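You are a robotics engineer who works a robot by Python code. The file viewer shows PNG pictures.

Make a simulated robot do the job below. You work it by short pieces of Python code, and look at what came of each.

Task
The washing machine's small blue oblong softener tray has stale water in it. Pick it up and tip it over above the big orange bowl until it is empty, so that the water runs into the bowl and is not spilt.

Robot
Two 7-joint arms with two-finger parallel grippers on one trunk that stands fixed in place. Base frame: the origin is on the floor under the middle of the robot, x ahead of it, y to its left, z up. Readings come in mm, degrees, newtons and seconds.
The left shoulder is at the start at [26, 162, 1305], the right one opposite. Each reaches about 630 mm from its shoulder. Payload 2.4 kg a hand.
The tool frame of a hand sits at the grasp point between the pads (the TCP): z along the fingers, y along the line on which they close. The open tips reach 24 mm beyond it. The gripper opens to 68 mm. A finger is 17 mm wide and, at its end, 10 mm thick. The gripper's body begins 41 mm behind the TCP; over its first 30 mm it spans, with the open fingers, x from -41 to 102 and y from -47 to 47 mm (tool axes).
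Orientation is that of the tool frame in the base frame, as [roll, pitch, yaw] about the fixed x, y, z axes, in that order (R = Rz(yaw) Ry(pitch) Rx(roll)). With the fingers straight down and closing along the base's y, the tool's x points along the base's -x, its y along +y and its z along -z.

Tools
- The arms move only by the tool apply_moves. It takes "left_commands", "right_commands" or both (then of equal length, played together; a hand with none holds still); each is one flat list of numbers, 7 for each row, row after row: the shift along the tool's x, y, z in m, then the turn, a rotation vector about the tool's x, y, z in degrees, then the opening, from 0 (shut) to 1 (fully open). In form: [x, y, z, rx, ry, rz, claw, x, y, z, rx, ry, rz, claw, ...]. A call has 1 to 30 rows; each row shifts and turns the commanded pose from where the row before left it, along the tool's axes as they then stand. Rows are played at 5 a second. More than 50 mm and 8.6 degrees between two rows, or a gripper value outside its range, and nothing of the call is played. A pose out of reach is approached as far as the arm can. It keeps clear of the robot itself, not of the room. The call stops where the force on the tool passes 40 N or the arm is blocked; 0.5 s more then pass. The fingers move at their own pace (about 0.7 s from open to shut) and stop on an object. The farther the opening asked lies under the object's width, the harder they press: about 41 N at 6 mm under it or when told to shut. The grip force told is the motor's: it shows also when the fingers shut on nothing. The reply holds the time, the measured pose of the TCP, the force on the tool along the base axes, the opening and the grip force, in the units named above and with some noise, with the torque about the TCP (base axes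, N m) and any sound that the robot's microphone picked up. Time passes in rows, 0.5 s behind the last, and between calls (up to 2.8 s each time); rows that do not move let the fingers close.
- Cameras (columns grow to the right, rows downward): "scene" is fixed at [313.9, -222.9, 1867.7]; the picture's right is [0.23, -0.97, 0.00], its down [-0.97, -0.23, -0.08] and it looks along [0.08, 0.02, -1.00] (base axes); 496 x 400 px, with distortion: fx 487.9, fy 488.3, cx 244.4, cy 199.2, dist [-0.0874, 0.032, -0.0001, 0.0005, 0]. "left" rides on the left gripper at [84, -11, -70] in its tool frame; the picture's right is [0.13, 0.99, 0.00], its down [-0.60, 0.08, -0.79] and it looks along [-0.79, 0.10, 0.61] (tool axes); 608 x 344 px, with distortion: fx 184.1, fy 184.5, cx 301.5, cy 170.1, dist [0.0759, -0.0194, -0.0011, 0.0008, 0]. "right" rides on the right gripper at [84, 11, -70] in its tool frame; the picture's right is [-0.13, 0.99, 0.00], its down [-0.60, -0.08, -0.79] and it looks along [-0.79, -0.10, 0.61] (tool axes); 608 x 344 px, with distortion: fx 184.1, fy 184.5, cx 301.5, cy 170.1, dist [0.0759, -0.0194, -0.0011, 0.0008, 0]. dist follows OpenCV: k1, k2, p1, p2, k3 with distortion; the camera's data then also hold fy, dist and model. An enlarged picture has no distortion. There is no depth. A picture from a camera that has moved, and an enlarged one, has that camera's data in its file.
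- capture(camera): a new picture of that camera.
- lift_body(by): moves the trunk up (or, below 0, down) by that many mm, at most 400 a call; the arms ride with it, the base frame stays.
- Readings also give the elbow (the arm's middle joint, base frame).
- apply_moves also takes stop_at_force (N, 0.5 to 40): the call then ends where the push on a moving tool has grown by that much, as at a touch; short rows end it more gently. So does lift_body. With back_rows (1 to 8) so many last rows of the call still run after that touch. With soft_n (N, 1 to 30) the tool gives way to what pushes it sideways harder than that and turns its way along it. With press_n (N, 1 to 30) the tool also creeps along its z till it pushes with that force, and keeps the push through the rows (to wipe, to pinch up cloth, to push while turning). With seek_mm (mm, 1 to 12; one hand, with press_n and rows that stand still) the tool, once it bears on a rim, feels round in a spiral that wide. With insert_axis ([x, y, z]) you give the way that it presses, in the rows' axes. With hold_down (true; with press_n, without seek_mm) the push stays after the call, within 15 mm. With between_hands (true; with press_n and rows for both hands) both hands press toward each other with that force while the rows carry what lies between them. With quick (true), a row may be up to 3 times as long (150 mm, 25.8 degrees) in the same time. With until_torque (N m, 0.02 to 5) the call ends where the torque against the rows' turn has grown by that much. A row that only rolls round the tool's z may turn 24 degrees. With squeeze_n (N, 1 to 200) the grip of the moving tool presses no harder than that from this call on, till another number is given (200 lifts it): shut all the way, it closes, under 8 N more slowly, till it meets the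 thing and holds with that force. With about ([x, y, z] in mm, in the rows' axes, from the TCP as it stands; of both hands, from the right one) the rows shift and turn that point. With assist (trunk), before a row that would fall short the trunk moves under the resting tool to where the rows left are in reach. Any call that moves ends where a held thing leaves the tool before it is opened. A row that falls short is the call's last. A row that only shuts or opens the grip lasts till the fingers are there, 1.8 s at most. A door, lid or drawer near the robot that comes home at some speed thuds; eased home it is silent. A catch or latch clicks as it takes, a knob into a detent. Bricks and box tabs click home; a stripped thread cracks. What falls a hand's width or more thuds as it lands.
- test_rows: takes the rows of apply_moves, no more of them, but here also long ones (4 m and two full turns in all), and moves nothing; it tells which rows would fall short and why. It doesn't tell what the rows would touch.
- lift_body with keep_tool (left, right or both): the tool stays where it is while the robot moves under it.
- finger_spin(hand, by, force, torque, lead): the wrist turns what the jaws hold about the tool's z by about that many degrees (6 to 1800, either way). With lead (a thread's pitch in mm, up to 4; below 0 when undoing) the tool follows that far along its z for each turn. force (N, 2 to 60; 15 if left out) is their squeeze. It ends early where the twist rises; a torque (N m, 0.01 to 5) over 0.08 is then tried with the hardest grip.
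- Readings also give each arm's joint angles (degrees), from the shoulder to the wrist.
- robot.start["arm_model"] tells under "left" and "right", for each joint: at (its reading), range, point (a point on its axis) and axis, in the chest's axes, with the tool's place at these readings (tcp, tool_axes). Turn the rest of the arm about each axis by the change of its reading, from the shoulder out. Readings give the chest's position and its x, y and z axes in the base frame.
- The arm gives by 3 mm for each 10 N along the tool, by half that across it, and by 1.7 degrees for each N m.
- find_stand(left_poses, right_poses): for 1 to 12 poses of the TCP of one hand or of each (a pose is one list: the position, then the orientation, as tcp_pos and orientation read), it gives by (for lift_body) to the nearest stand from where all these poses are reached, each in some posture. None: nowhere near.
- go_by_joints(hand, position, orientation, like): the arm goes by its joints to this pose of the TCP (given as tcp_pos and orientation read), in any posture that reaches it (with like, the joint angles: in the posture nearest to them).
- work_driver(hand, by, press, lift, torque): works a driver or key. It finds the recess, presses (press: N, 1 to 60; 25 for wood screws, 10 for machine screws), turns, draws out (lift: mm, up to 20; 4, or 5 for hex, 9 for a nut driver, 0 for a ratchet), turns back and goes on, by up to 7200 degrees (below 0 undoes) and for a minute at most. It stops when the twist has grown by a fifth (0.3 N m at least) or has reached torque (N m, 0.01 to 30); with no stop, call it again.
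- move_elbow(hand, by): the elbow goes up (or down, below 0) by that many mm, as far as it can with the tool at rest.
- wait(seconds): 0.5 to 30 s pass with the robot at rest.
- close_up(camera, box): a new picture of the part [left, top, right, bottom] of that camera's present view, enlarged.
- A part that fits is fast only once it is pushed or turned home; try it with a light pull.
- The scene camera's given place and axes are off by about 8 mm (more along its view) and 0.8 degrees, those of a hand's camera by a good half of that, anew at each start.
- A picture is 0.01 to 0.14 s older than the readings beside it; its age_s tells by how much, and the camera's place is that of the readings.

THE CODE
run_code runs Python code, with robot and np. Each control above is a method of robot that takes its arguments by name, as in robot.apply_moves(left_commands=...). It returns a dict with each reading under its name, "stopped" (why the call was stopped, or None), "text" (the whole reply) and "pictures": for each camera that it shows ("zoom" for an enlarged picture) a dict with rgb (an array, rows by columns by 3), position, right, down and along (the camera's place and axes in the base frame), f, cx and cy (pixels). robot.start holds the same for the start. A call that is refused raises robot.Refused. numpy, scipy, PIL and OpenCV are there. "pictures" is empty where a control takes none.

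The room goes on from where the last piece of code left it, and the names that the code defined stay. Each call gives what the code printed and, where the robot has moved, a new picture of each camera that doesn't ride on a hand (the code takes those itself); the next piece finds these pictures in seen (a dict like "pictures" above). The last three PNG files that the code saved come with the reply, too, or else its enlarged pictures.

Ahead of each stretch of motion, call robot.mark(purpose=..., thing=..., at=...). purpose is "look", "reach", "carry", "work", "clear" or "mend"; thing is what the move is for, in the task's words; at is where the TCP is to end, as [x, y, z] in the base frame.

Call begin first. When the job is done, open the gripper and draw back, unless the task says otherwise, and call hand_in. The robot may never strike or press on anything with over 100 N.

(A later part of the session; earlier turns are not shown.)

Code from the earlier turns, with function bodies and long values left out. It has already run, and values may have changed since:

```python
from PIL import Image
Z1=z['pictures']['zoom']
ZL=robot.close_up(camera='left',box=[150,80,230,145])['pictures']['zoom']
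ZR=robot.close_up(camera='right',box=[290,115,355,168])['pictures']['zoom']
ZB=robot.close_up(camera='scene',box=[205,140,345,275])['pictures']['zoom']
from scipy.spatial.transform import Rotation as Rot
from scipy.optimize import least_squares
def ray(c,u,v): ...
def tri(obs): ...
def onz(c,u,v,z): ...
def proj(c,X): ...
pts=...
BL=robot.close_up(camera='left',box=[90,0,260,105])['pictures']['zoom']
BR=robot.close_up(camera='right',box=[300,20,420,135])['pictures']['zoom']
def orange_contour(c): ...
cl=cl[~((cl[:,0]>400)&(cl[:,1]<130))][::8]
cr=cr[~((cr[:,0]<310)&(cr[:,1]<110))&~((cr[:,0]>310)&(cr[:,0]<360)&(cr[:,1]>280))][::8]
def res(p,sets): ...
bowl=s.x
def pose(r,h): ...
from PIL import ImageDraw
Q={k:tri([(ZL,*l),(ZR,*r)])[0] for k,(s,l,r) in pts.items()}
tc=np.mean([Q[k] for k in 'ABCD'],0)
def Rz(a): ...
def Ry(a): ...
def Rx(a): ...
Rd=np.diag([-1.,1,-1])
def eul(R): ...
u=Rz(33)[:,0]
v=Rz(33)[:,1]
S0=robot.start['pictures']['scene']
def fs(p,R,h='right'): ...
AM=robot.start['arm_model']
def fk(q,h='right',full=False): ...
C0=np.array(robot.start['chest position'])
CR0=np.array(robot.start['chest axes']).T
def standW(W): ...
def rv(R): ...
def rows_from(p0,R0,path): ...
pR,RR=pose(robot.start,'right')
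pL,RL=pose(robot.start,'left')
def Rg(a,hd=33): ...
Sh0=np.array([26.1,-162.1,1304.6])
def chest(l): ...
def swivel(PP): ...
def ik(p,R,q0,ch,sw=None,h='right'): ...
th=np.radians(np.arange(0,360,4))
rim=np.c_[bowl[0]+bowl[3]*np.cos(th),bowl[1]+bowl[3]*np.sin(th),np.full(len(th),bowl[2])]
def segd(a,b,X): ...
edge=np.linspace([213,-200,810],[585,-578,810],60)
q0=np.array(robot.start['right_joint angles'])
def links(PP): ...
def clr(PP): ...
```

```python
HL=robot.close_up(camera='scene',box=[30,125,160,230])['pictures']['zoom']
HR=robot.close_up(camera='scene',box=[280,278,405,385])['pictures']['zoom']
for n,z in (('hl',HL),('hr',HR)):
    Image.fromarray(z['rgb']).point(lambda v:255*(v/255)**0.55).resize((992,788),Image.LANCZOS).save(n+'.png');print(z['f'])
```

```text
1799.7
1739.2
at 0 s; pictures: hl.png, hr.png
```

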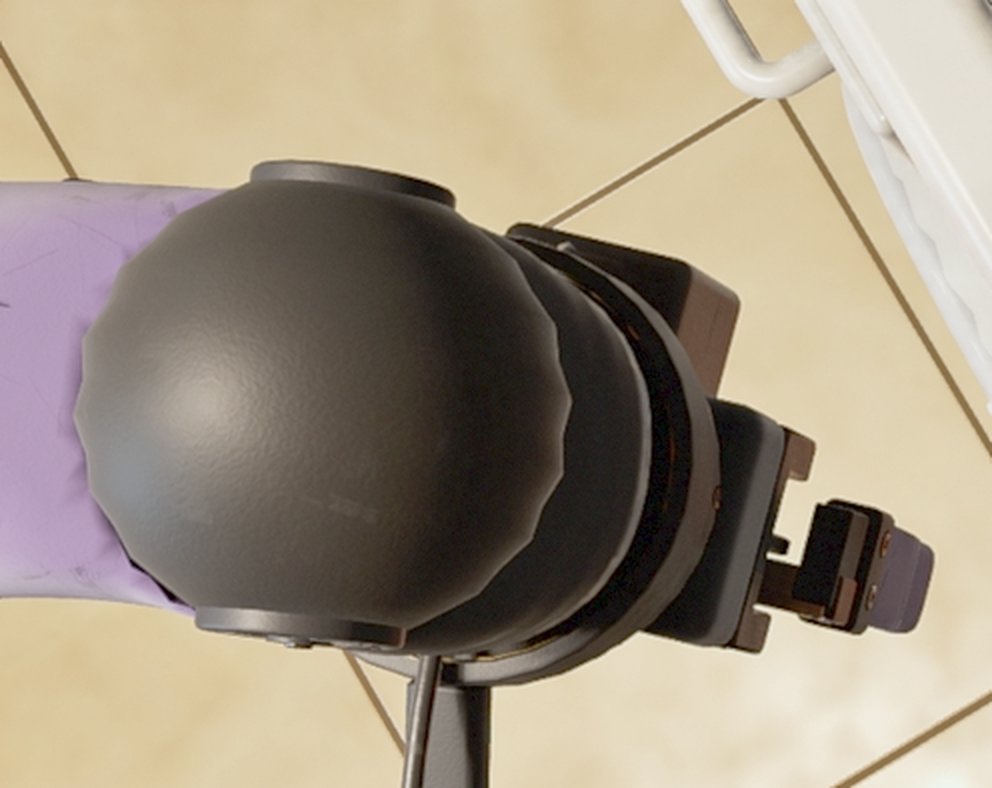

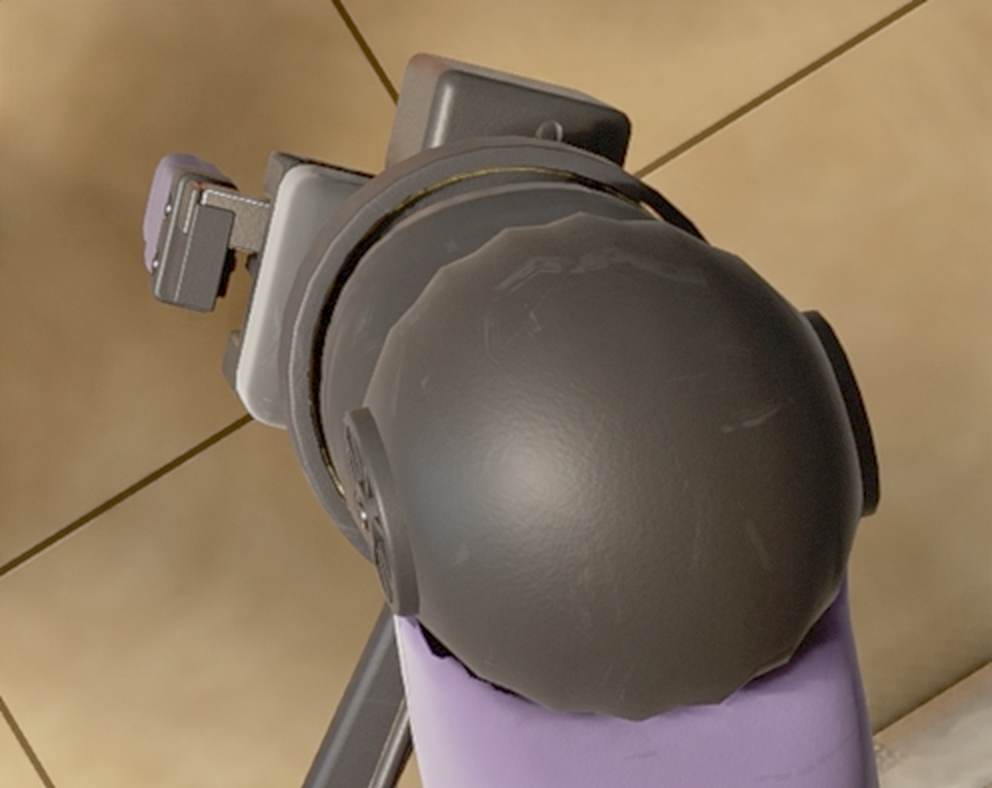

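```python
A_G=66;gT=np.array([-42,0,-15.]);RgT=Ry(-A_G)@Rd@Rz(180)
def Rt(psi,phi,t):return Rz(psi)@Rz(phi)@Ry(t)@Rz(-phi)
def hand_from_lip(lip,RT,side):
    c=np.array([54,side*23.5,0]);return lip+RT@(gT-c),RT@RgT
ch=chest(-400)
qg,e,PP=ik(tc+Rz(33)@gT,Rz(33)@RgT,np.array([90,50,-70,40,130,-55,110.]),ch,-10);print(qg,e,np.linalg.norm(PP[5]-PP[1]),clr(PP))
for phi in (-60,-40,40,60):
    for psi in (10,33,55,80):
        q=qg.copy();print('phi',phi,'psi',psi)
        for t in (0,30,60,90,118):
            d=Rz(psi+phi)[:,0];lip=np.r_[bowl[:2],np.interp(t,[0,50,118],[975,920,920])]-10*d
            p,R=hand_from_lip(lip,Rt(psi,phi,t),np.sign(phi))
            q,e,PP=ik(p,R,q,ch,-10)
            if t in(0,60,118):print('   ',t,q.round(),round(e,1),'W',PP[5].round(),'E',PP[3].round(),round(np.linalg.norm(PP[5]-PP[1])),clr(PP))
```

```text
[ 96.42  52.66 -76.67  39.17 136.85 -53.82 115.1 ] 1.5577923360575127e-11 451.0286847309907 [100, 56, 74, 92]
phi -60 psi 10
    0 [ 69. 147. -29. 144. 148. -27. 172.] 24.0 W [ 148. -274. 1043.] E [ -71. -303. 1021.] 193 [215, 203, 385, 164]
    60 [ 63. 128. -39. 121. 164. -56. 172.] 74.8 W [ 209. -368. 1029.] E [ -12. -360. 1001.] 274 [215, 179, 335, 164]
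    118 [ -28.  114.   36.   48.  164. -115.  172.] 178.6 W [ 355. -489. 1018.] E [ 170. -373.  976.] 442 [182, 176, 176, 159]
phi -60 psi 33
    0 [ 89. 128. -48. 131. 146. -48. 151.] 0.0 W [ 162. -346. 1027.] E [ -44. -363.  944.] 238 [215, 199, 353, 164]
    60 [ 39. 117. -14.  95. 164. -85. 172.] 30.2 W [ 269. -407. 1064.] E [  57. -378. 1003.] 349 [215, 197, 281, 164]
    118 [ -27.  120.   33.   52.  164. -115.  172.] 146.6 W [ 380. -454. 1028.] E [ 181. -362.  991.] 437 [177, 162, 169, 159]
phi -60 psi 55
    0 [ 81. 113. -48. 105. 159. -72. 124.] 0.0 W [ 220. -424. 1027.] E [  17. -390.  943.] 322 [215, 199, 305, 164]
    60 [ -15.  109.   46.   68.  159. -113.  172.] 0.2 W [ 337. -435. 1071.] E [ 141. -381.  980.] 410 [195, 188, 204, 161]
    118 [ -30.  126.   33.   55.  164. -115.  172.] 138.1 W [ 407. -414. 1035.] E [ 198. -346. 1003.] 433 [168, 147, 159, 159]
phi -60 psi 80
    0 [ 166.   79. -137.   66.  162. -104.  106.] 0.0 W [ 316. -479. 1027.] E [ 126. -394.  950.] 414 [201, 191, 213, 161]
    60 [ 160.   58. -147.   60.  164. -115.  142.] 51.2 W [ 380. -418. 1063.] E [ 173. -357. 1009.] 425 [184, 173, 184, 161]
    118 [ 148.   46. -146.   58.  164. -115.  172.] 153.0 W [ 436. -359. 1040.] E [ 217. -325. 1015.] 428 [159, 139, 149, 158]
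phi -40 psi 10
    0 [ 71. 147. -29. 144. 147. -28. 172.] 23.2 W [ 145. -276. 1043.] E [ -74. -303. 1018.] 193 [215, 205, 386, 164]
    60 [ 32. 136. -11. 101. 164. -78. 172.] 65.7 W [ 263. -349. 1110.] E [  46. -331. 1068.] 334 [215, 221, 307, 164]
    118 [ -20.  136.   16.   53.  164. -115.  172.] 149.7 W [ 400. -399. 1082.] E [ 195. -323. 1039.] 436 [179, 182, 180, 162]
phi -40 psi 33
    0 [ 89. 128. -48. 131. 147. -48. 150.] 0.0 W [ 161. -350. 1027.] E [ -45. -362.  944.] 240 [215, 201, 354, 164]
    60 [ 15. 129.   7.  83. 164. -98. 172.] 7.6 W [ 308. -370. 1123.] E [  98. -346. 1055.] 379 [213, 228, 262, 164]
    118 [ -22.  141.   18.   56.  164. -115.  172.] 131.5 W [ 422. -355. 1082.] E [ 208. -305. 1048.] 431 [174, 177, 175, 162]
phi -40 psi 55
    0 [ 81. 113. -48. 104. 159. -72. 123.] 0.0 W [ 220. -428. 1027.] E [  18. -390.  943.] 325 [215, 201, 304, 164]
    60 [  -8.  128.   27.   64.  159. -115.  155.] 6.4 W [ 357. -387. 1121.] E [ 155. -343. 1041.] 419 [196, 211, 212, 164]
    118 [ -24.  147.   21.   59.  164. -115.  172.] 134.4 W [ 439. -308. 1081.] E [ 219. -286. 1055.] 426 [170, 178, 173, 162]
phi -40 psi 80
    0 [ 163.   79. -134.   65.  161. -105.  106.] 0.0 W [ 318. -482. 1027.] E [ 129. -393.  950.] 417 [199, 192, 210, 160]
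    60 [ 163.   49. -147.   60.  152. -115.  131.] 49.3 W [ 388. -369. 1112.] E [ 181. -332. 1040.] 425 [184, 194, 190, 163]
    118 [ 152.   28. -147.   62.  146. -115.  156.] 152.5 W [ 455. -234. 1084.] E [ 236. -262. 1056.] 422 [162, 179, 167, 161]
phi 40 psi 10
    0 [ 76. 144. -41. 141. 136. -28. 172.] 1.4 W [ 145. -311. 1027.] E [ -76. -316.  997.] 205 [215, 201, 384, 164]
    60 [ 32. 147.  11. 118. 125. -75. 172.] 14.7 W [ 239. -211. 1131.] E [  33. -288. 1100.] 283 [215, 237, 328, 164]
    118 [ -12.  147.   53.  111.   95. -115.  167.] 68.2 W [ 317. -101. 1084.] E [ 178. -274. 1090.] 305 [192, 192, 222, 164]
phi 40 psi 33
    0 [ 86. 120. -51. 115. 145. -54. 143.] 0.0 W [ 194. -400. 1027.] E [ -11. -380.  942.] 292 [215, 201, 328, 164]
    60 [ 15. 111.  44. 116. 103. -98. 161.] 0.0 W [ 237. -258. 1124.] E [  94. -379. 1004.] 288 [210, 219, 251, 164]
    118 [ -10.  147.   57.  118.   91. -115.  157.] 16.3 W [ 285.  -84. 1079.] E [ 170. -273. 1095.] 281 [195, 197, 231, 164]
phi 40 psi 55
    0 [ 54. 102. -24.  85. 156. -78. 120.] 0.0 W [ 269. -462. 1027.] E [  73. -398.  946.] 376 [214, 201, 259, 164]
    60 [ 23. 111.  27. 105. 112. -86. 128.] 0.0 W [ 257. -315. 1124.] E [  84. -381. 1000.] 322 [213, 221, 258, 164]
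    118 [ -14.  131.   71.  131.   80. -115.  142.] 1.9 W [ 239. -118. 1077.] E [ 163. -326. 1057.] 240 [189, 194, 213, 163]
phi 40 psi 80
    0 [ 130.   61. -105.   32.  159. -115.   98.] 3.0 W [ 373. -490. 1027.] E [ 206. -359.  962.] 457 [152, 151, 135, 149]
    60 [ 170.   72. -121.   86.  117.  -91.   96.] 0.3 W [ 303. -364. 1124.] E [ 129. -382.  986.] 374 [199, 204, 216, 162]
    118 [ 160.   72.  -94.  138.   76. -102.  113.] 0.0 W [ 203. -192. 1076.] E [ 134. -382.  984.] 215 [194, 185, 211, 160]
phi 60 psi 10
    0 [ 75. 144. -41. 140. 136. -27. 172.] 1.5 W [ 148. -313. 1027.] E [ -73. -318.  999.] 208 [215, 200, 382, 164]
    60 [ 50. 147.  -2. 137. 111. -56. 172.] 18.8 W [ 184. -220. 1083.] E [ -25. -293. 1071.] 217 [215, 212, 362, 164]
    118 [  -5.  147.   56.  136.   85. -115.  172.] 16.9 W [ 237.  -79. 1037.] E [ 154. -275. 1100.] 223 [201, 181, 244, 164]
phi 60 psi 33
    0 [ 86. 119. -50. 115. 144. -54. 143.] 0.0 W [ 197. -400. 1027.] E [  -7. -382.  942.] 293 [215, 199, 325, 164]
    60 [ 67. 115. -14. 132.  99. -69. 151.] 0.0 W [ 191. -283. 1071.] E [  16. -381.  975.] 236 [215, 201, 309, 164]
    118 [ -15.  121.   77.  144.   72. -115.  149.] 23.9 W [ 201. -139. 1050.] E [ 151. -354. 1028.] 193 [190, 181, 210, 162]
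phi 60 psi 55
    0 [ 52. 101. -21.  84. 155. -78. 120.] 0.0 W [ 273. -461. 1027.] E [  76. -398.  946.] 377 [214, 199, 257, 163]
    60 [ 65. 113. -22. 115. 119. -61. 110.] 0.0 W [ 223. -355. 1071.] E [  28. -386.  969.] 293 [215, 201, 299, 164]
    118 [ 66. 111.  -7. 144.  77. -67. 115.] 23.8 W [ 175. -240. 1050.] E [  28. -386.  970.] 193 [215, 189, 299, 164]
phi 60 psi 80
    0 [ 129.   60. -104.   31.  159. -115.   99.] 2.8 W [ 376. -488. 1027.] E [ 209. -357.  962.] 457 [149, 148, 133, 148]
    60 [ 170.   84. -123.   87.  125.  -81.   80.] 0.6 W [ 290. -415. 1071.] E [ 112. -398.  939.] 369 [204, 190, 224, 160]
    118 [ 88. 121. -46. 135. 106. -31.  64.] 0.0 W [ 181. -324. 1023.] E [ -19. -376.  942.] 226 [215, 176, 334, 164]
at 0 s; pictures: none, as the robot has not moved
```

```python
def ease(n):
    t=np.arange(1,n+1)/n;return t*t*(3-2*t)
lrows=rows_from(pL,RL,[(pL+s*np.array([0,170,0]),RL,1) for s in ease(7)])
print(robot.test_rows(left_commands=lrows))
Rpre=Rg(A_G,20);Wpre=np.array([353,-447,962.]);ppre=Wpre+166*Rpre[:,2];print(ppre,Rz(33).T@(ppre-tc))
for sw in (-20,-10,0,10):
    qh,e,PP=ik(ppre+[0,0,400],Rpre,qg,(C0,CR0),sw);print('high',sw,qh.round(),e,np.linalg.norm(PP[5]-PP[1]),PP[3])
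    ql,e,PP=ik(ppre,Rpre,qg,ch,sw);print('low',ql.round(),e,np.linalg.norm(PP[5]-PP[1]),clr(PP),PP[3])
qh,e,PP=ik(ppre+[0,0,400],Rpre,qg,(C0,CR0),-10)
for s in np.linspace(0,1,9):
    p,R,PP,_=fk(q0+(qh-q0)*s,full=True);print((C0+CR0@p).round(),(CR0@R)[:,2],(C0+CR0@PP[3]).round(),round(swivel(C0+PP@CR0.T)))
path=[]
for s in ease(28):
    p,R=fk(q0+(qh-q0)*s);path.append((C0+CR0@p+(1-s)*np.array([4.7,-2.2,-1.1]),Rot.from_matrix(CR0@R).as_matrix(),1))
print(robot.test_rows(right_commands=rows_from(pR,RR,path)))
for D in (450,456,461):
    W=Sh0+D*Rz(-35)[:,0];R=Rg(A_G)
    print(D,robot.test_rows(right_commands=rows_from(pR,RR,path+[(W+166*R[:,2],R,1)]))['text'])
```

```text
{'stopped': None, 'text': 'every row is in reach', 'every row is in reach': '', 'pictures': {}}
[ 495.5  -395.13  894.48] [-148.49   -4.77   40.77]
high -20 [ 88.  64. -66.  51. 117. -52. 136.] 2.2636685535266865e-13 437.3098593153707 [ 152.44 -366.91 1308.76]
low [ 78.  79. -46.  75. 113. -51. 146.] 9.856543900179937e-14 397.9188921439839 [189, 127, 187, 149] [ 148.55 -393.26  892.84]
high -10 [ 98.  65. -84.  51. 128. -49. 133.] 3.0634986982021215e-13 437.30751701116543 [ 148.92 -368.39 1321.45]
low [110.  81. -85.  75. 123. -46. 142.] 3.7016447131382754e-13 397.91344533973813 [193, 128, 193, 154] [ 142.56 -394.71  912.52]
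high 0 [ 108.   65. -102.   51.  140.  -45.  128.] 5.822502348755794e-12 437.3051467279918 [ 146.86 -368.13 1334.53]
low [ 144.   80. -128.   75.  135.  -41.  136.] 5.872269104044941e-13 397.91556953243196 [195, 129, 198, 158] [ 139.07 -393.65  932.81]
high 10 [ 117.   64. -119.   51.  152.  -43.  123.] 1.0435720392503501e-13 437.30261127006514 [ 146.32 -366.12 1347.61]
low [ 158.   77. -147.   75.  145.  -38.  130.] 0.13294947788591113 398.07031940882 [196, 129, 200, 160] [ 138.34 -391.29  947.53]
[ 235. -339. 1235.] [ 0. -0. -1.] [  47. -402. 1300.] -20
[ 263. -333. 1225.] [ 0.08  0.21 -0.97] [  52. -401. 1289.] -22
[ 295. -327. 1219.] [ 0.18  0.39 -0.9 ] [  62. -399. 1279.] -23
[ 330. -323. 1218.] [ 0.28  0.51 -0.81] [  76. -395. 1273.] -23
[ 368. -322. 1221.] [ 0.39  0.58 -0.71] [  92. -391. 1271.] -23
[ 405. -326. 1228.] [ 0.51  0.6  -0.62] [ 109. -386. 1276.] -21
[ 441. -338. 1240.] [ 0.63  0.56 -0.55] [ 126. -380. 1286.] -18
[ 473. -361. 1262.] [ 0.75  0.46 -0.48] [ 139. -374. 1301.] -14
[ 496. -395. 1294.] [ 0.86  0.31 -0.41] [ 149. -368. 1321.] -10
{'stopped': None, 'text': 'every row is in reach', 'every row is in reach': '', 'pictures': {}}
450 right hand would fall short: row 29 (row 29: joint 1, 5 at its end (1 is at the shoulder); short by 49.0 mm and 8.0 degrees; another posture of the arm reaches the last pose; with assist the robot looks for a place from which the rows are in reach)
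456 right hand would fall short: row 29 (row 29: joint 1, 5 at its end (1 is at the shoulder); short by 52.0 mm and 9.0 degrees; another posture of the arm reaches the last pose; with assist the robot looks for a place from which the rows are in reach)
461 right hand would fall short: row 29 (row 29: joint 1, 5 at its end (1 is at the shoulder); short by 54.0 mm and 9.0 degrees; another posture of the arm reaches the last pose; with assist the robot looks for a place from which the rows are in reach)
at 0 s; pictures: scene
```

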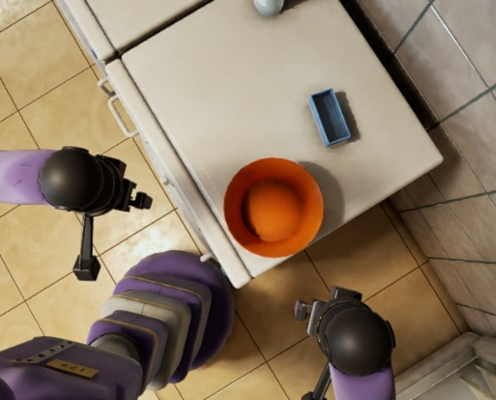

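```python
for D in (440,448,454,460,470):
    W=Sh0+D*Rz(-80)[:,0]*np.cos(.3)-np.array([0,0,D*np.sin(.3)]);R=Rd
    print('R',D,robot.test_rows(right_commands=rows_from(pR,RR,[(W+166*R[:,2],R,1)]))['text'])
    W=np.array([26,162,1305])+D*Rz(0)[:,0];R=Rd
    print('L',D,robot.test_rows(left_commands=rows_from(pL,RL,[(W+166*R[:,2],R,1)]))['text'])
```

```text
R 440 every row is in reach
L 440 every row is in reach
R 448 every row is in reach
L 448 every row is in reach
R 454 every row is in reach
L 454 every row is in reach
R 460 every row is in reach
L 460 every row is in reach
R 470 right hand would fall short: row 1 (row 1: the arm is stretched; short by 9.0 mm and 0.0 degrees; the last pose is in reach with the trunk moved by -50.0 mm; with assist the robot looks for a place from which the rows are in reach)
L 470 left hand would fall short: row 1 (row 1: the arm is stretched; short by 12.0 mm and 0.0 degrees; no clear posture reaches the last pose from here; it does with the tool turned by [0.0, -15.0, 0.0] degrees about the base axes; with assist the robot looks for a place from which the rows are in reach)
at 0 s; pictures: scene
```

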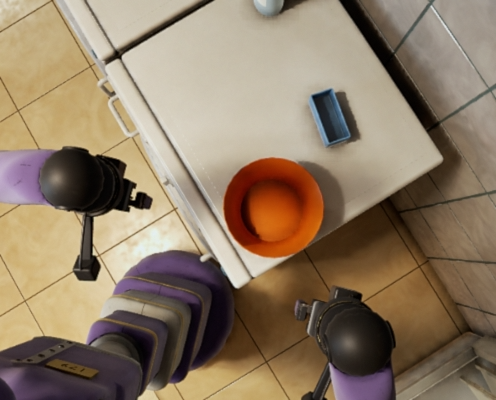

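```python
robot.mark(purpose='reach',thing='blue softener tray (left hand makes room for lowering the trunk)',at=[326,144,1217])
r=robot.apply_moves(left_commands=lrows);print(r['text'])
qh,e,PP=ik(ppre+[0,0,400],Rpre,qg,(C0,CR0),-16)
robot.mark(purpose='reach',thing='blue softener tray',at=[float(x) for x in ppre+[0,0,400]])
r=robot.go_by_joints(hand='right',position=[float(x) for x in ppre+[0,0,400]],orientation=[float(x) for x in eul(Rpre)],like=[float(x) for x in qh]);print(r['text'])
def state(r):
    c=(np.array(r['chest position']),np.array(r['chest axes']).T);q=np.array(r['right_joint angles'])
    p,R,PP,_=fk(q,full=True);PP=c[0]+PP@c[1].T
    print('S',PP[1],'E',PP[3],'W',PP[5],'D',round(np.linalg.norm(PP[5]-PP[1])),'swivel',round(swivel(PP)),'clr',clr(PP),'fkerr',c[0]+c[1]@p-r['right_tcp_pos'])
    return c,q
state(r)
R1=robot.capture(camera='right')['pictures']['right'];Image.fromarray(R1['rgb']).save('r1.png')
```

```text
time: 2.5
left_tcp_pos: [324.0, 141.8, 1216.5]
left_orientation: [179.9, 0.0, 180.0]
left_wrist_force: [-0.3, -1.0, 0.2]
left_torque: [0.0, -0.01, -0.01]
left_gripper_width: 68.2
left_grip_force: 0.1
left_joint angles: [98.5, 48.5, -80.0, 111.1, 99.9, -102.5, 64.0]
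left_elbow: [201.2, 325.3, 1332.2]
right_tcp_pos: [240.1, -341.8, 1234.2]
right_orientation: [180.0, -0.1, 179.9]
right_wrist_force: [0.1, 0.4, 0.1]
right_torque: [0.02, -0.04, 0.03]
right_gripper_width: 68.3
right_grip_force: 0.2
right_joint angles: [-7.9, 86.1, 36.4, 115.0, 98.2, -116.0, 25.4]
right_elbow: [48.2, -403.8, 1298.3]
left joints allow a turn about the tool's z of: [230.0, -110.0]
trunk travel left (down, up): [-518.0, 332.0]
chest position: [11.1, -1.8, 1305.6]
chest axes: [[0.9996, 0.0001, -0.0288], [0.0, 1.0, 0.001], [0.0288, -0.001, 0.9996]]
time: 6.1
left_tcp_pos: [324.1, 141.6, 1216.4]
left_orientation: [179.9, 0.0, 180.0]
left_wrist_force: [-0.5, 0.6, -0.7]
left_torque: [-0.01, 0.01, 0.03]
left_gripper_width: 68.2
left_grip_force: 0.1
left_joint angles: [98.8, 48.7, -80.2, 111.4, 100.1, -102.4, 64.2]
left_elbow: [200.5, 327.2, 1331.3]
right_tcp_pos: [494.9, -394.7, 1294.0]
right_orientation: [179.6, -66.1, 20.4]
right_wrist_force: [0.0, -0.4, -0.4]
right_torque: [0.0, 0.01, 0.01]
right_gripper_width: 68.3
right_grip_force: 0.0
right_joint angles: [89.3, 66.6, -68.4, 55.5, 117.7, -50.8, 137.3]
right_elbow: [144.2, -372.5, 1309.2]
trunk travel left (down, up): [-518.0, 332.0]
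chest position: [11.0, -1.2, 1305.8]
chest axes: [[0.9996, 0.0001, -0.0298], [0.0, 1.0, 0.0013], [0.0298, -0.0013, 0.9996]]
S [  26.05 -160.4  1305.8 ] E [ 143.68 -370.27 1311.24] W [ 346.73 -443.15 1365.07] D 432 swivel -18 clr [452, 451, 449, 518] fkerr [-5.36  3.22  4.06]
at 6 s; pictures: scene, r1.png
```

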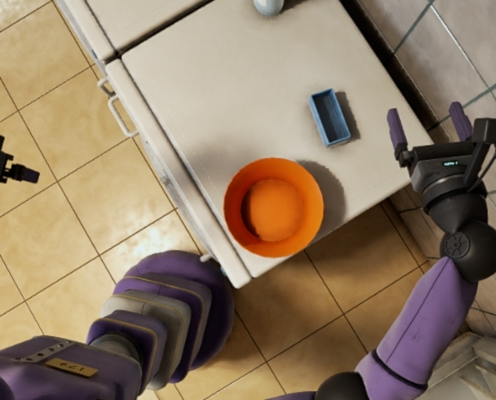

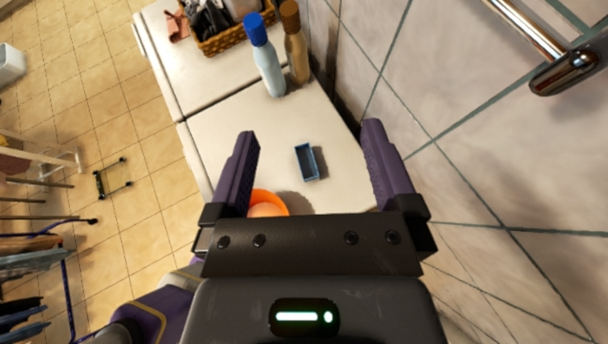

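```python
Z2=robot.close_up(camera='right',box=[270,135,345,190])['pictures']['zoom']
im=Image.fromarray(Z2['rgb']);d=ImageDraw.Draw(im)
d.line([tuple(a) for a in proj(Z2,np.array([Q[k] for k in 'ABCDA']))],fill=(0,255,0));im.save('z2.png')
L1=robot.capture(camera='left')['pictures']['left']
im=Image.fromarray(L1['rgb']);d=ImageDraw.Draw(im)
for X in ([324,142,793],[230,360,850]):
    a=proj(L1,np.array(X,float))[0];d.ellipse([a[0]-4,a[1]-4,a[0]+4,a[1]+4],outline=(255,0,0));print(a)
im.save('l1.png')
im=Image.fromarray(R1['rgb']);d=ImageDraw.Draw(im)
for X in ([324,142,793],[200,380,850],[200,430,900]):
    a=proj(R1,np.array(X,float))[0];d.ellipse([a[0]-4,a[1]-4,a[0]+4,a[1]+4],outline=(255,0,0));print(a)
im.resize((1216,688)).save('r1.png')
print(onz(R1,93,221,0),onz(R1,80,172,0),onz(R1,75,186,0))
```

```text
[301.72  -9.62]
[462.   -66.19]
[155.35 208.71]
[ 56.76 225.22]
[ 21.64 220.68]
[ -99.   1320.94    0.  ] [ 217.58 1664.47    0.  ] [ 100.29 1638.55    0.  ]
at 6 s; pictures: z2.png, l1.png, r1.png
```

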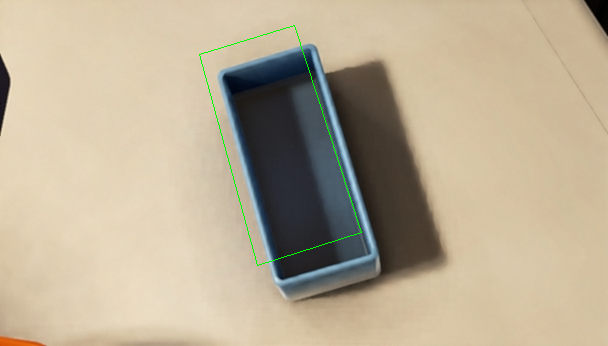

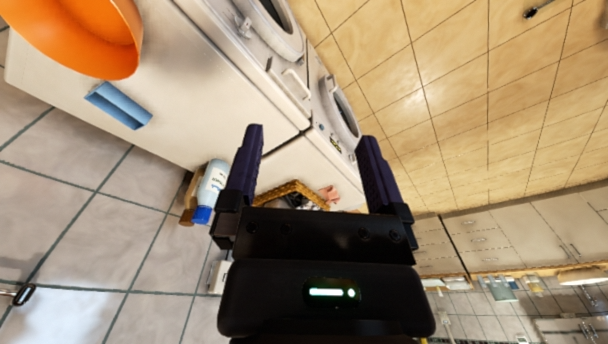

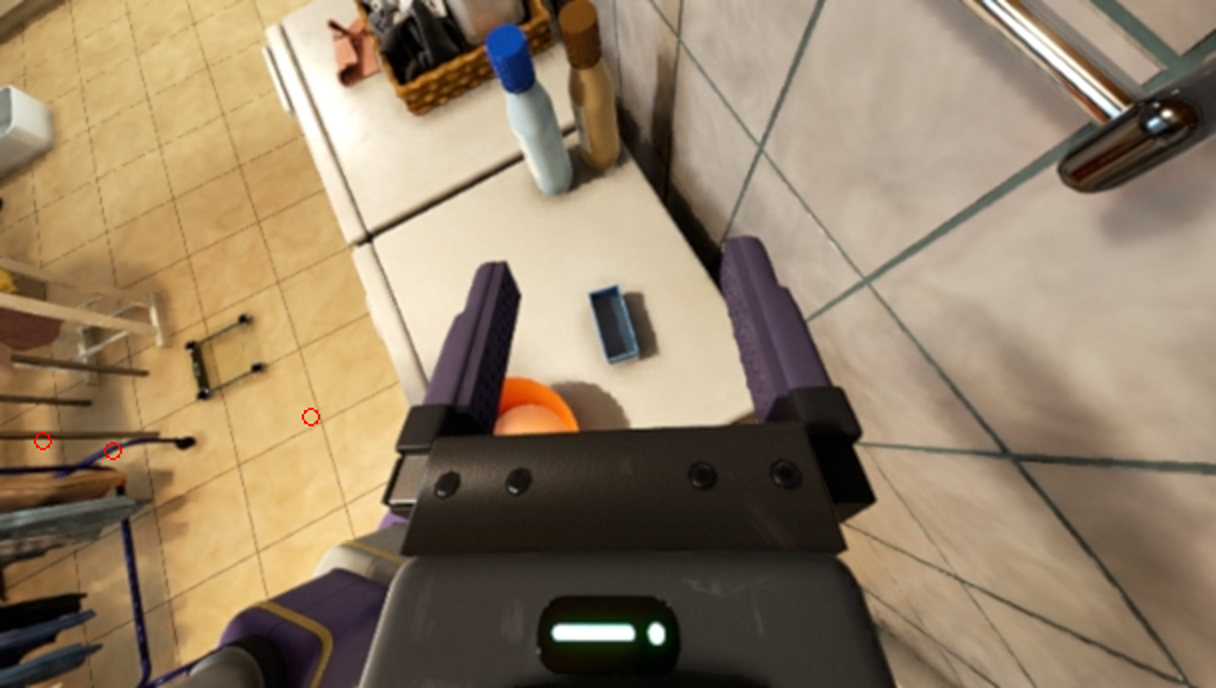

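```python
ZL2=robot.close_up(camera='left',box=[75,70,165,140])['pictures']['zoom'];Image.fromarray(ZL2['rgb']).save('zl2.png')
BL2=robot.close_up(camera='left',box=[0,0,160,95])['pictures']['zoom'];Image.fromarray(BL2['rgb']).save('bl2.png')
BR2=robot.close_up(camera='right',box=[210,105,410,225])['pictures']['zoom'];Image.fromarray(BR2['rgb']).point(lambda v:255*(v/255)**0.6).resize((1216,692),Image.LANCZOS).save('br2.png')
r_hi=r
```

```text
at 6 s; pictures: zl2.png, bl2.png, br2.png
```

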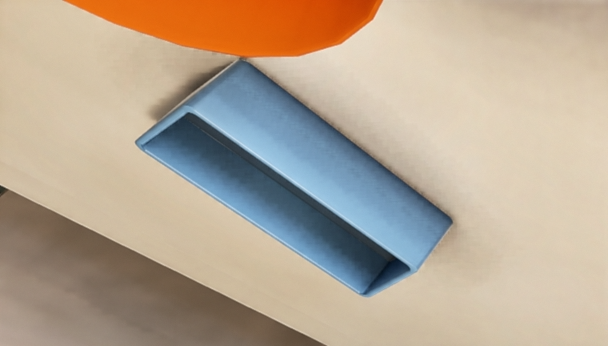

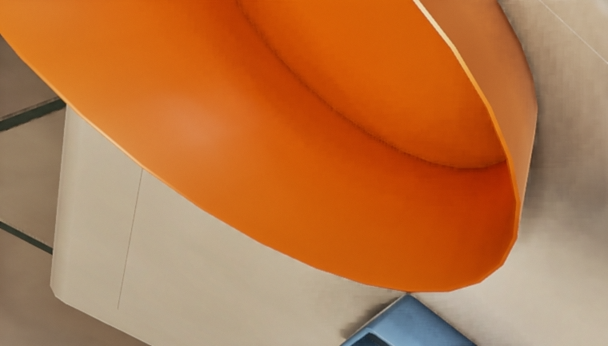

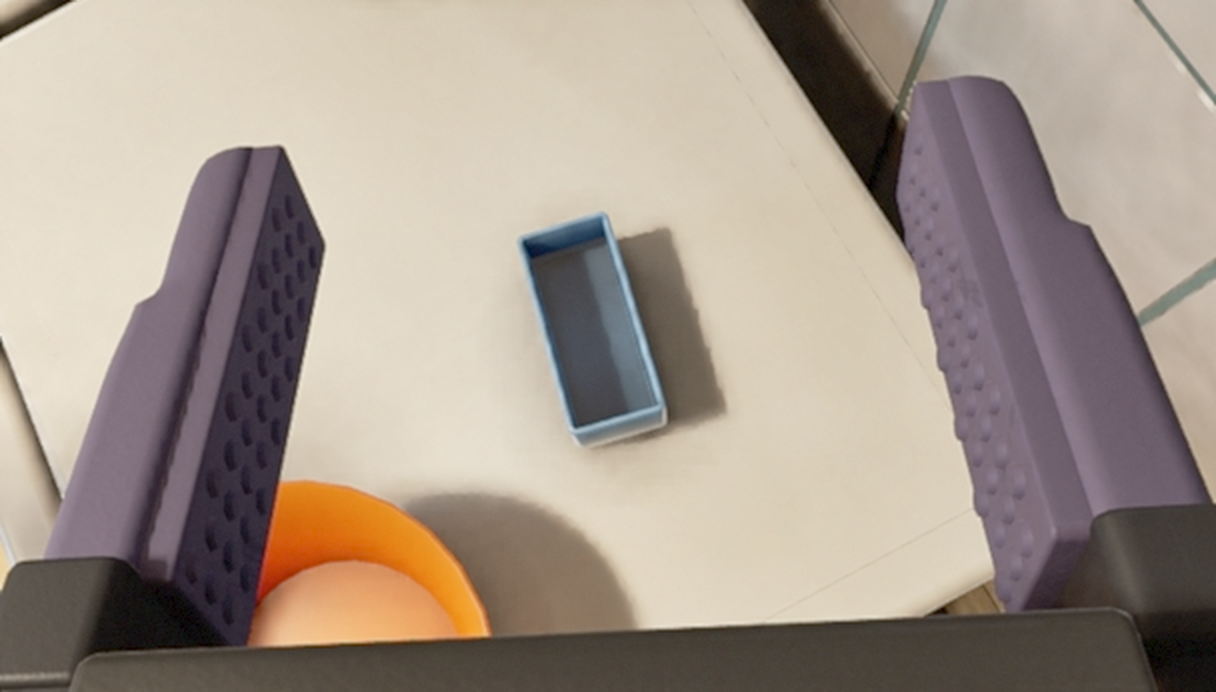

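```python
def adj(c,e):
    M=np.array([c['right'],c['down'],c['along']]).T;M2=M@Rot.from_rotvec(e[3:],degrees=True).as_matrix()
    o={k:v for k,v in c.items()};o['position']=c['position']+M@e[:3];o['right'],o['down'],o['along']=M2.T;return o
sg={'A':(1,1,0),'B':(1,-1,0),'C':(-1,-1,0),'D':(-1,1,0),'Db':(-1,1,-2),'Ab':(1,1,-2),'Cb':(-1,-1,-2),'Bb':(1,-1,-2)}
obs=[(Z1,0,{k:v[0] for k,v in pts.items()}),(ZL,1,{k:v[1] for k,v in pts.items()}),(ZR,2,{k:v[2] for k,v in pts.items()}),
(Z2,2,{'A':(218,72),'B':(316,42),'C':(381,255),'D':(276,286),'Db':(287,302)}),
(ZL2,1,{'A':(417,271),'B':(365,297),'C':(135,142),'D':(186,104),'Db':(243,58),'Ab':(454,222)})]
cl2=orange_contour(BL2);cl2=cl2[~((cl2[:,0]>400)&(cl2[:,1]<230))][::8]
bobs=[(BL,1,cl[::3]),(BR,2,cr[::3]),(BL2,1,cl2[::3]),(ZB,0,np.array([(240,51),(389,195),(245,343),(96,200),(345,95),(140,95),(345,301),(135,295)],float))]
ph,Rh=pose(r_hi,'right')
tips=[((8,-34.15,24),(141,73)),((8,34.15,24),(458.5,41.5)),((-8,-34.15,24),(163,122.5)),((-8,34.15,24),(448,92.5))]
def perr(c,X,uv):return (proj(c,X)[0]-uv)/c['f']*((X-c['position'])@c['along'])
def BA(x):
    T=x[:7];B=x[7:11];E=x[11:].reshape(3,6);o=[]
    for c,i,dd in obs:
        c2=adj(c,E[i])
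        for k,uv in dd.items():
            X=T[:3]+Rz(T[3])@(np.array(sg[k])*T[4:7]/2);o+=list(perr(c2,X,uv)/(0.6+np.linalg.norm(X-c['position'])*0.002))
    for c,i,k in bobs:o+=list(res(B,[(adj(c,E[i]),k)])/5)
    for t,uv in tips:o+=list(perr(adj(BR2,E[2]),ph+Rh@np.array(t),uv)/1.0)
    o+=list(E[0]/[8,8,14,.8,.8,.8])+list(E[1]/[3.5,3.5,4,.45,.45,.45])+list(E[2]/[3.5,3.5,4,.45,.45,.45])
    return np.array(o)
xb=np.r_[tc,33,112,51,44,bowl,np.zeros(18)]
s=least_squares(BA,xb,loss='soft_l1');xb=s.x;print(xb[:7],xb[7:11]);print(xb[11:].reshape(3,6),np.std(s.fun),s.fun[-26:-18])
cS=adj(S0,xb[11:17])
for n,uv in (('backcorner',(442,160)),('frontcorner',(238,287)),('frontleft',(105,67))):print(n,onz(cS,*uv,xb[2]-xb[6]))
```

```text
[ 603.04 -318.53  868.55   32.53  109.98   48.98   43.78] [ 386.05 -245.44  911.76   98.68]
[[-2.97 -0.79  2.13  0.12 -0.96 -0.36]
 [-7.98 -2.34 -2.7   0.21 -0.58 -0.47]
 [-3.39  1.45  4.24 -0.01 -0.35 -0.04]] 0.36150083396904376 [ 0.07 -0.13 -0.32 -0.4   0.08  0.03  0.06  0.83]
backcorner [ 577.79 -580.47  824.77]
frontcorner [ 210.78 -213.47  824.77]
frontleft [610.27 188.77 824.77]
at 6 s; pictures: none, as the robot has not moved
```

```python
J=s.jac;print(np.sqrt(np.diag(np.linalg.inv(J.T@J)))[:11])
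def setscene(xb):
    global tc,bowl,rim,edge,yaw,u,v
    tc=xb[:3].copy();yaw=xb[3];bowl=xb[7:11].copy();u=Rz(yaw)[:,0];v=Rz(yaw)[:,1]
    rim=np.c_[bowl[0]+bowl[3]*np.cos(th),bowl[1]+bowl[3]*np.sin(th),np.full(len(th),bowl[2])]
    cS=adj(S0,xb[11:17]);edge=np.linspace(onz(cS,238,287,xb[2]-xb[6]),onz(cS,442,160,xb[2]-xb[6]),60)
setscene(xb)
for l in (-360,-380,-400):
    for a in (55,62,68,74):
        for back in (40,47):
            o=[]
            for sw in (-40,-20,0):
                q,e,PP=ik(tc+Rz(yaw)@np.array([-back,0,-13]),Rg(a,yaw),qg,chest(l),sw);o.append(clr(PP))
            print(l,a,back,round(np.linalg.norm(PP[5]-PP[1])),o)
```

```text
[3.45 1.19 6.11 0.51 1.28 1.09 1.51 1.94 1.92 5.19 1.2 ]
-360 55 40 456 [[71, 37, 51, 98], [82, 47, 60, 114], [91, 56, 68, 124]]
-360 55 47 454 [[81, 43, 60, 99], [92, 54, 69, 115], [101, 62, 77, 125]]
-360 62 40 452 [[88, 45, 65, 89], [97, 53, 72, 102], [104, 58, 79, 109]]
-360 62 47 449 [[97, 52, 73, 90], [106, 59, 81, 103], [113, 64, 87, 109]]
-360 68 40 450 [[99, 53, 74, 80], [106, 58, 80, 90], [111, 61, 85, 94]]
-360 68 47 447 [[107, 59, 82, 82], [114, 64, 89, 90], [119, 66, 93, 93]]
-360 74 40 449 [[107, 61, 82, 69], [112, 63, 86, 75], [115, 64, 88, 77]]
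-360 74 47 446 [[115, 66, 90, 71], [120, 69, 94, 76], [123, 70, 97, 76]]
-380 55 40 454 [[76, 38, 53, 90], [85, 48, 61, 108], [93, 56, 68, 121]]
-380 55 47 451 [[85, 45, 62, 91], [94, 54, 70, 110], [102, 62, 77, 122]]
-380 62 40 449 [[95, 49, 70, 82], [101, 55, 76, 98], [107, 59, 81, 107]]
-380 62 47 446 [[103, 54, 78, 85], [110, 61, 84, 99], [115, 65, 89, 108]]
-380 68 40 446 [[108, 57, 82, 75], [112, 61, 86, 87], [115, 63, 89, 93]]
-380 68 47 443 [[115, 63, 89, 77], [120, 66, 94, 88], [123, 68, 97, 93]]
-380 74 40 444 [[117, 66, 92, 65], [120, 67, 94, 73], [120, 67, 94, 77]]
-380 74 47 442 [[124, 71, 99, 67], [127, 73, 102, 75], [128, 72, 102, 76]]
-400 55 40 452 [[81, 39, 56, 82], [87, 47, 62, 102], [93, 54, 67, 113]]
-400 55 47 449 [[90, 46, 65, 84], [96, 54, 71, 104], [102, 60, 76, 115]]
-400 62 40 446 [[101, 51, 75, 76], [105, 56, 79, 94], [108, 60, 82, 105]]
-400 62 47 444 [[109, 57, 83, 79], [113, 62, 87, 96], [116, 65, 90, 106]]
-400 68 40 443 [[115, 61, 89, 70], [117, 63, 91, 84], [118, 64, 92, 92]]
-400 68 47 440 [[121, 66, 96, 72], [124, 68, 99, 85], [125, 70, 100, 92]]
-400 74 40 440 [[125, 70, 100, 61], [126, 71, 101, 71], [125, 70, 99, 76]]
-400 74 47 438 [[131, 74, 107, 64], [133, 75, 108, 73], [131, 74, 107, 76]]
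at 6 s; pictures: none, as the robot has not moved
```

```python
robot.mark(purpose='reach',thing='blue softener tray',at=[495,-395,904])
r=robot.lift_body(by=-390);print(r['text']);ch,qn=state(r);r_pre=r
R2=robot.capture(camera='right')['pictures']['right'];Image.fromarray(R2['rgb']).save('r2.png')
a=proj(R2,tc)[0];print(a)
Z3=robot.close_up(camera='right',box=[int(a[0]-75),int(a[1]-40),int(a[0]+75),int(a[1]+75)])['pictures']['zoom']
Image.fromarray(Z3['rgb']).resize((1216,692),Image.LANCZOS).save('z3.png')
```

```text
time: 11.7
left_tcp_pos: [325.1, 145.9, 828.0]
left_orientation: [179.8, 0.1, 180.0]
left_wrist_force: [0.8, 0.5, 0.0]
left_torque: [-0.03, 0.0, 0.01]
left_gripper_width: 68.2
left_grip_force: 0.0
left_joint angles: [94.5, 50.2, -55.7, 126.5, 101.1, -115.2, 76.9]
left_elbow: [246.6, 328.9, 896.7]
right_tcp_pos: [494.2, -394.4, 904.8]
right_orientation: [-180.0, -65.8, 20.1]
right_wrist_force: [0.0, 1.0, -0.4]
right_torque: [0.03, 0.01, -0.03]
right_gripper_width: 68.3
right_grip_force: 0.0
right_joint angles: [64.2, 74.2, -19.8, 76.4, 102.2, -58.1, 149.4]
right_elbow: [152.3, -390.3, 883.6]
trunk travel left (down, up): [-128.0, 722.0]
chest position: [66.2, -1.4, 916.0]
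chest axes: [[0.9677, 0.0003, -0.2523], [0.0, 1.0, 0.0013], [0.2523, -0.0012, 0.9677]]
S [  80.91 -160.6   912.61] E [ 153.21 -388.37  884.2 ] W [ 347.81 -443.47  976.59] D 394 swivel -31 clr [183, 117, 177, 137] fkerr [-3.93  2.7   4.13]
[262.2   45.61]
at 12 s; pictures: scene, r2.png, z3.png
```

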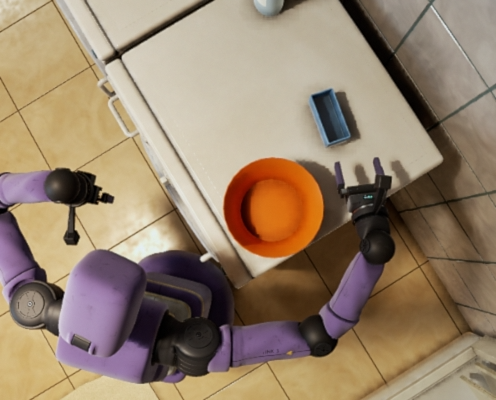

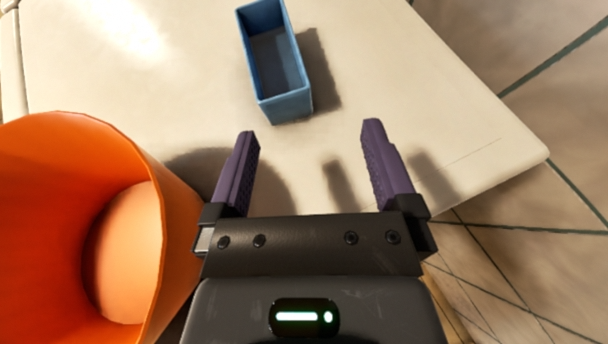

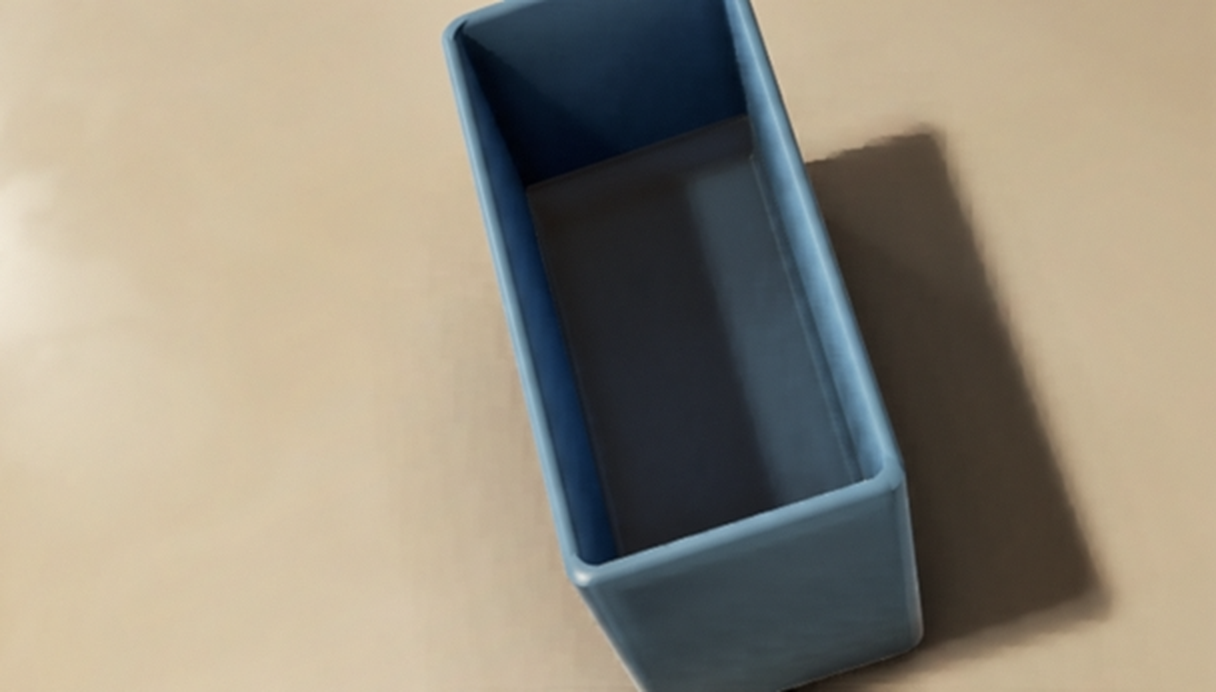

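```python
Z4=robot.close_up(camera='right',box=[170,0,390,140])['pictures']['zoom']
Image.fromarray(Z4['rgb']).resize((1216,692),Image.LANCZOS).save('z4.png')
Z5=robot.close_up(camera='scene',box=[290,80,420,210])['pictures']['zoom']
pp,Rp=pose(r_pre,'right')
im=Image.fromarray(Z5['rgb']).resize((992,788),Image.LANCZOS);d=ImageDraw.Draw(im)
for t,_ in tips:
    a=2*proj(adj(Z5,xb[11:17]),pp+Rp@np.array(t))[0];print(t,a);d.ellipse([a[0]-2,a[1]-2,a[0]+2,a[1]+2],outline=(0,255,0))
im.save('z5.png')
im=Image.fromarray(R2['rgb']).resize((1216,688),Image.LANCZOS);d=ImageDraw.Draw(im)
for a in 2*proj(adj(R2,xb[23:29]),rim):d.ellipse([a[0]-1,a[1]-1,a[0]+1,a[1]+1],outline=(0,255,0))
im.save('r2.png')
```

```text
(8, -34.15, 24) [399.39 498.74]
(8, 34.15, 24) [603.87 474.89]
(-8, -34.15, 24) [394.17 524.8 ]
(-8, 34.15, 24) [595.73 501.3 ]
at 12 s; pictures: z4.png, z5.png, r2.png
```

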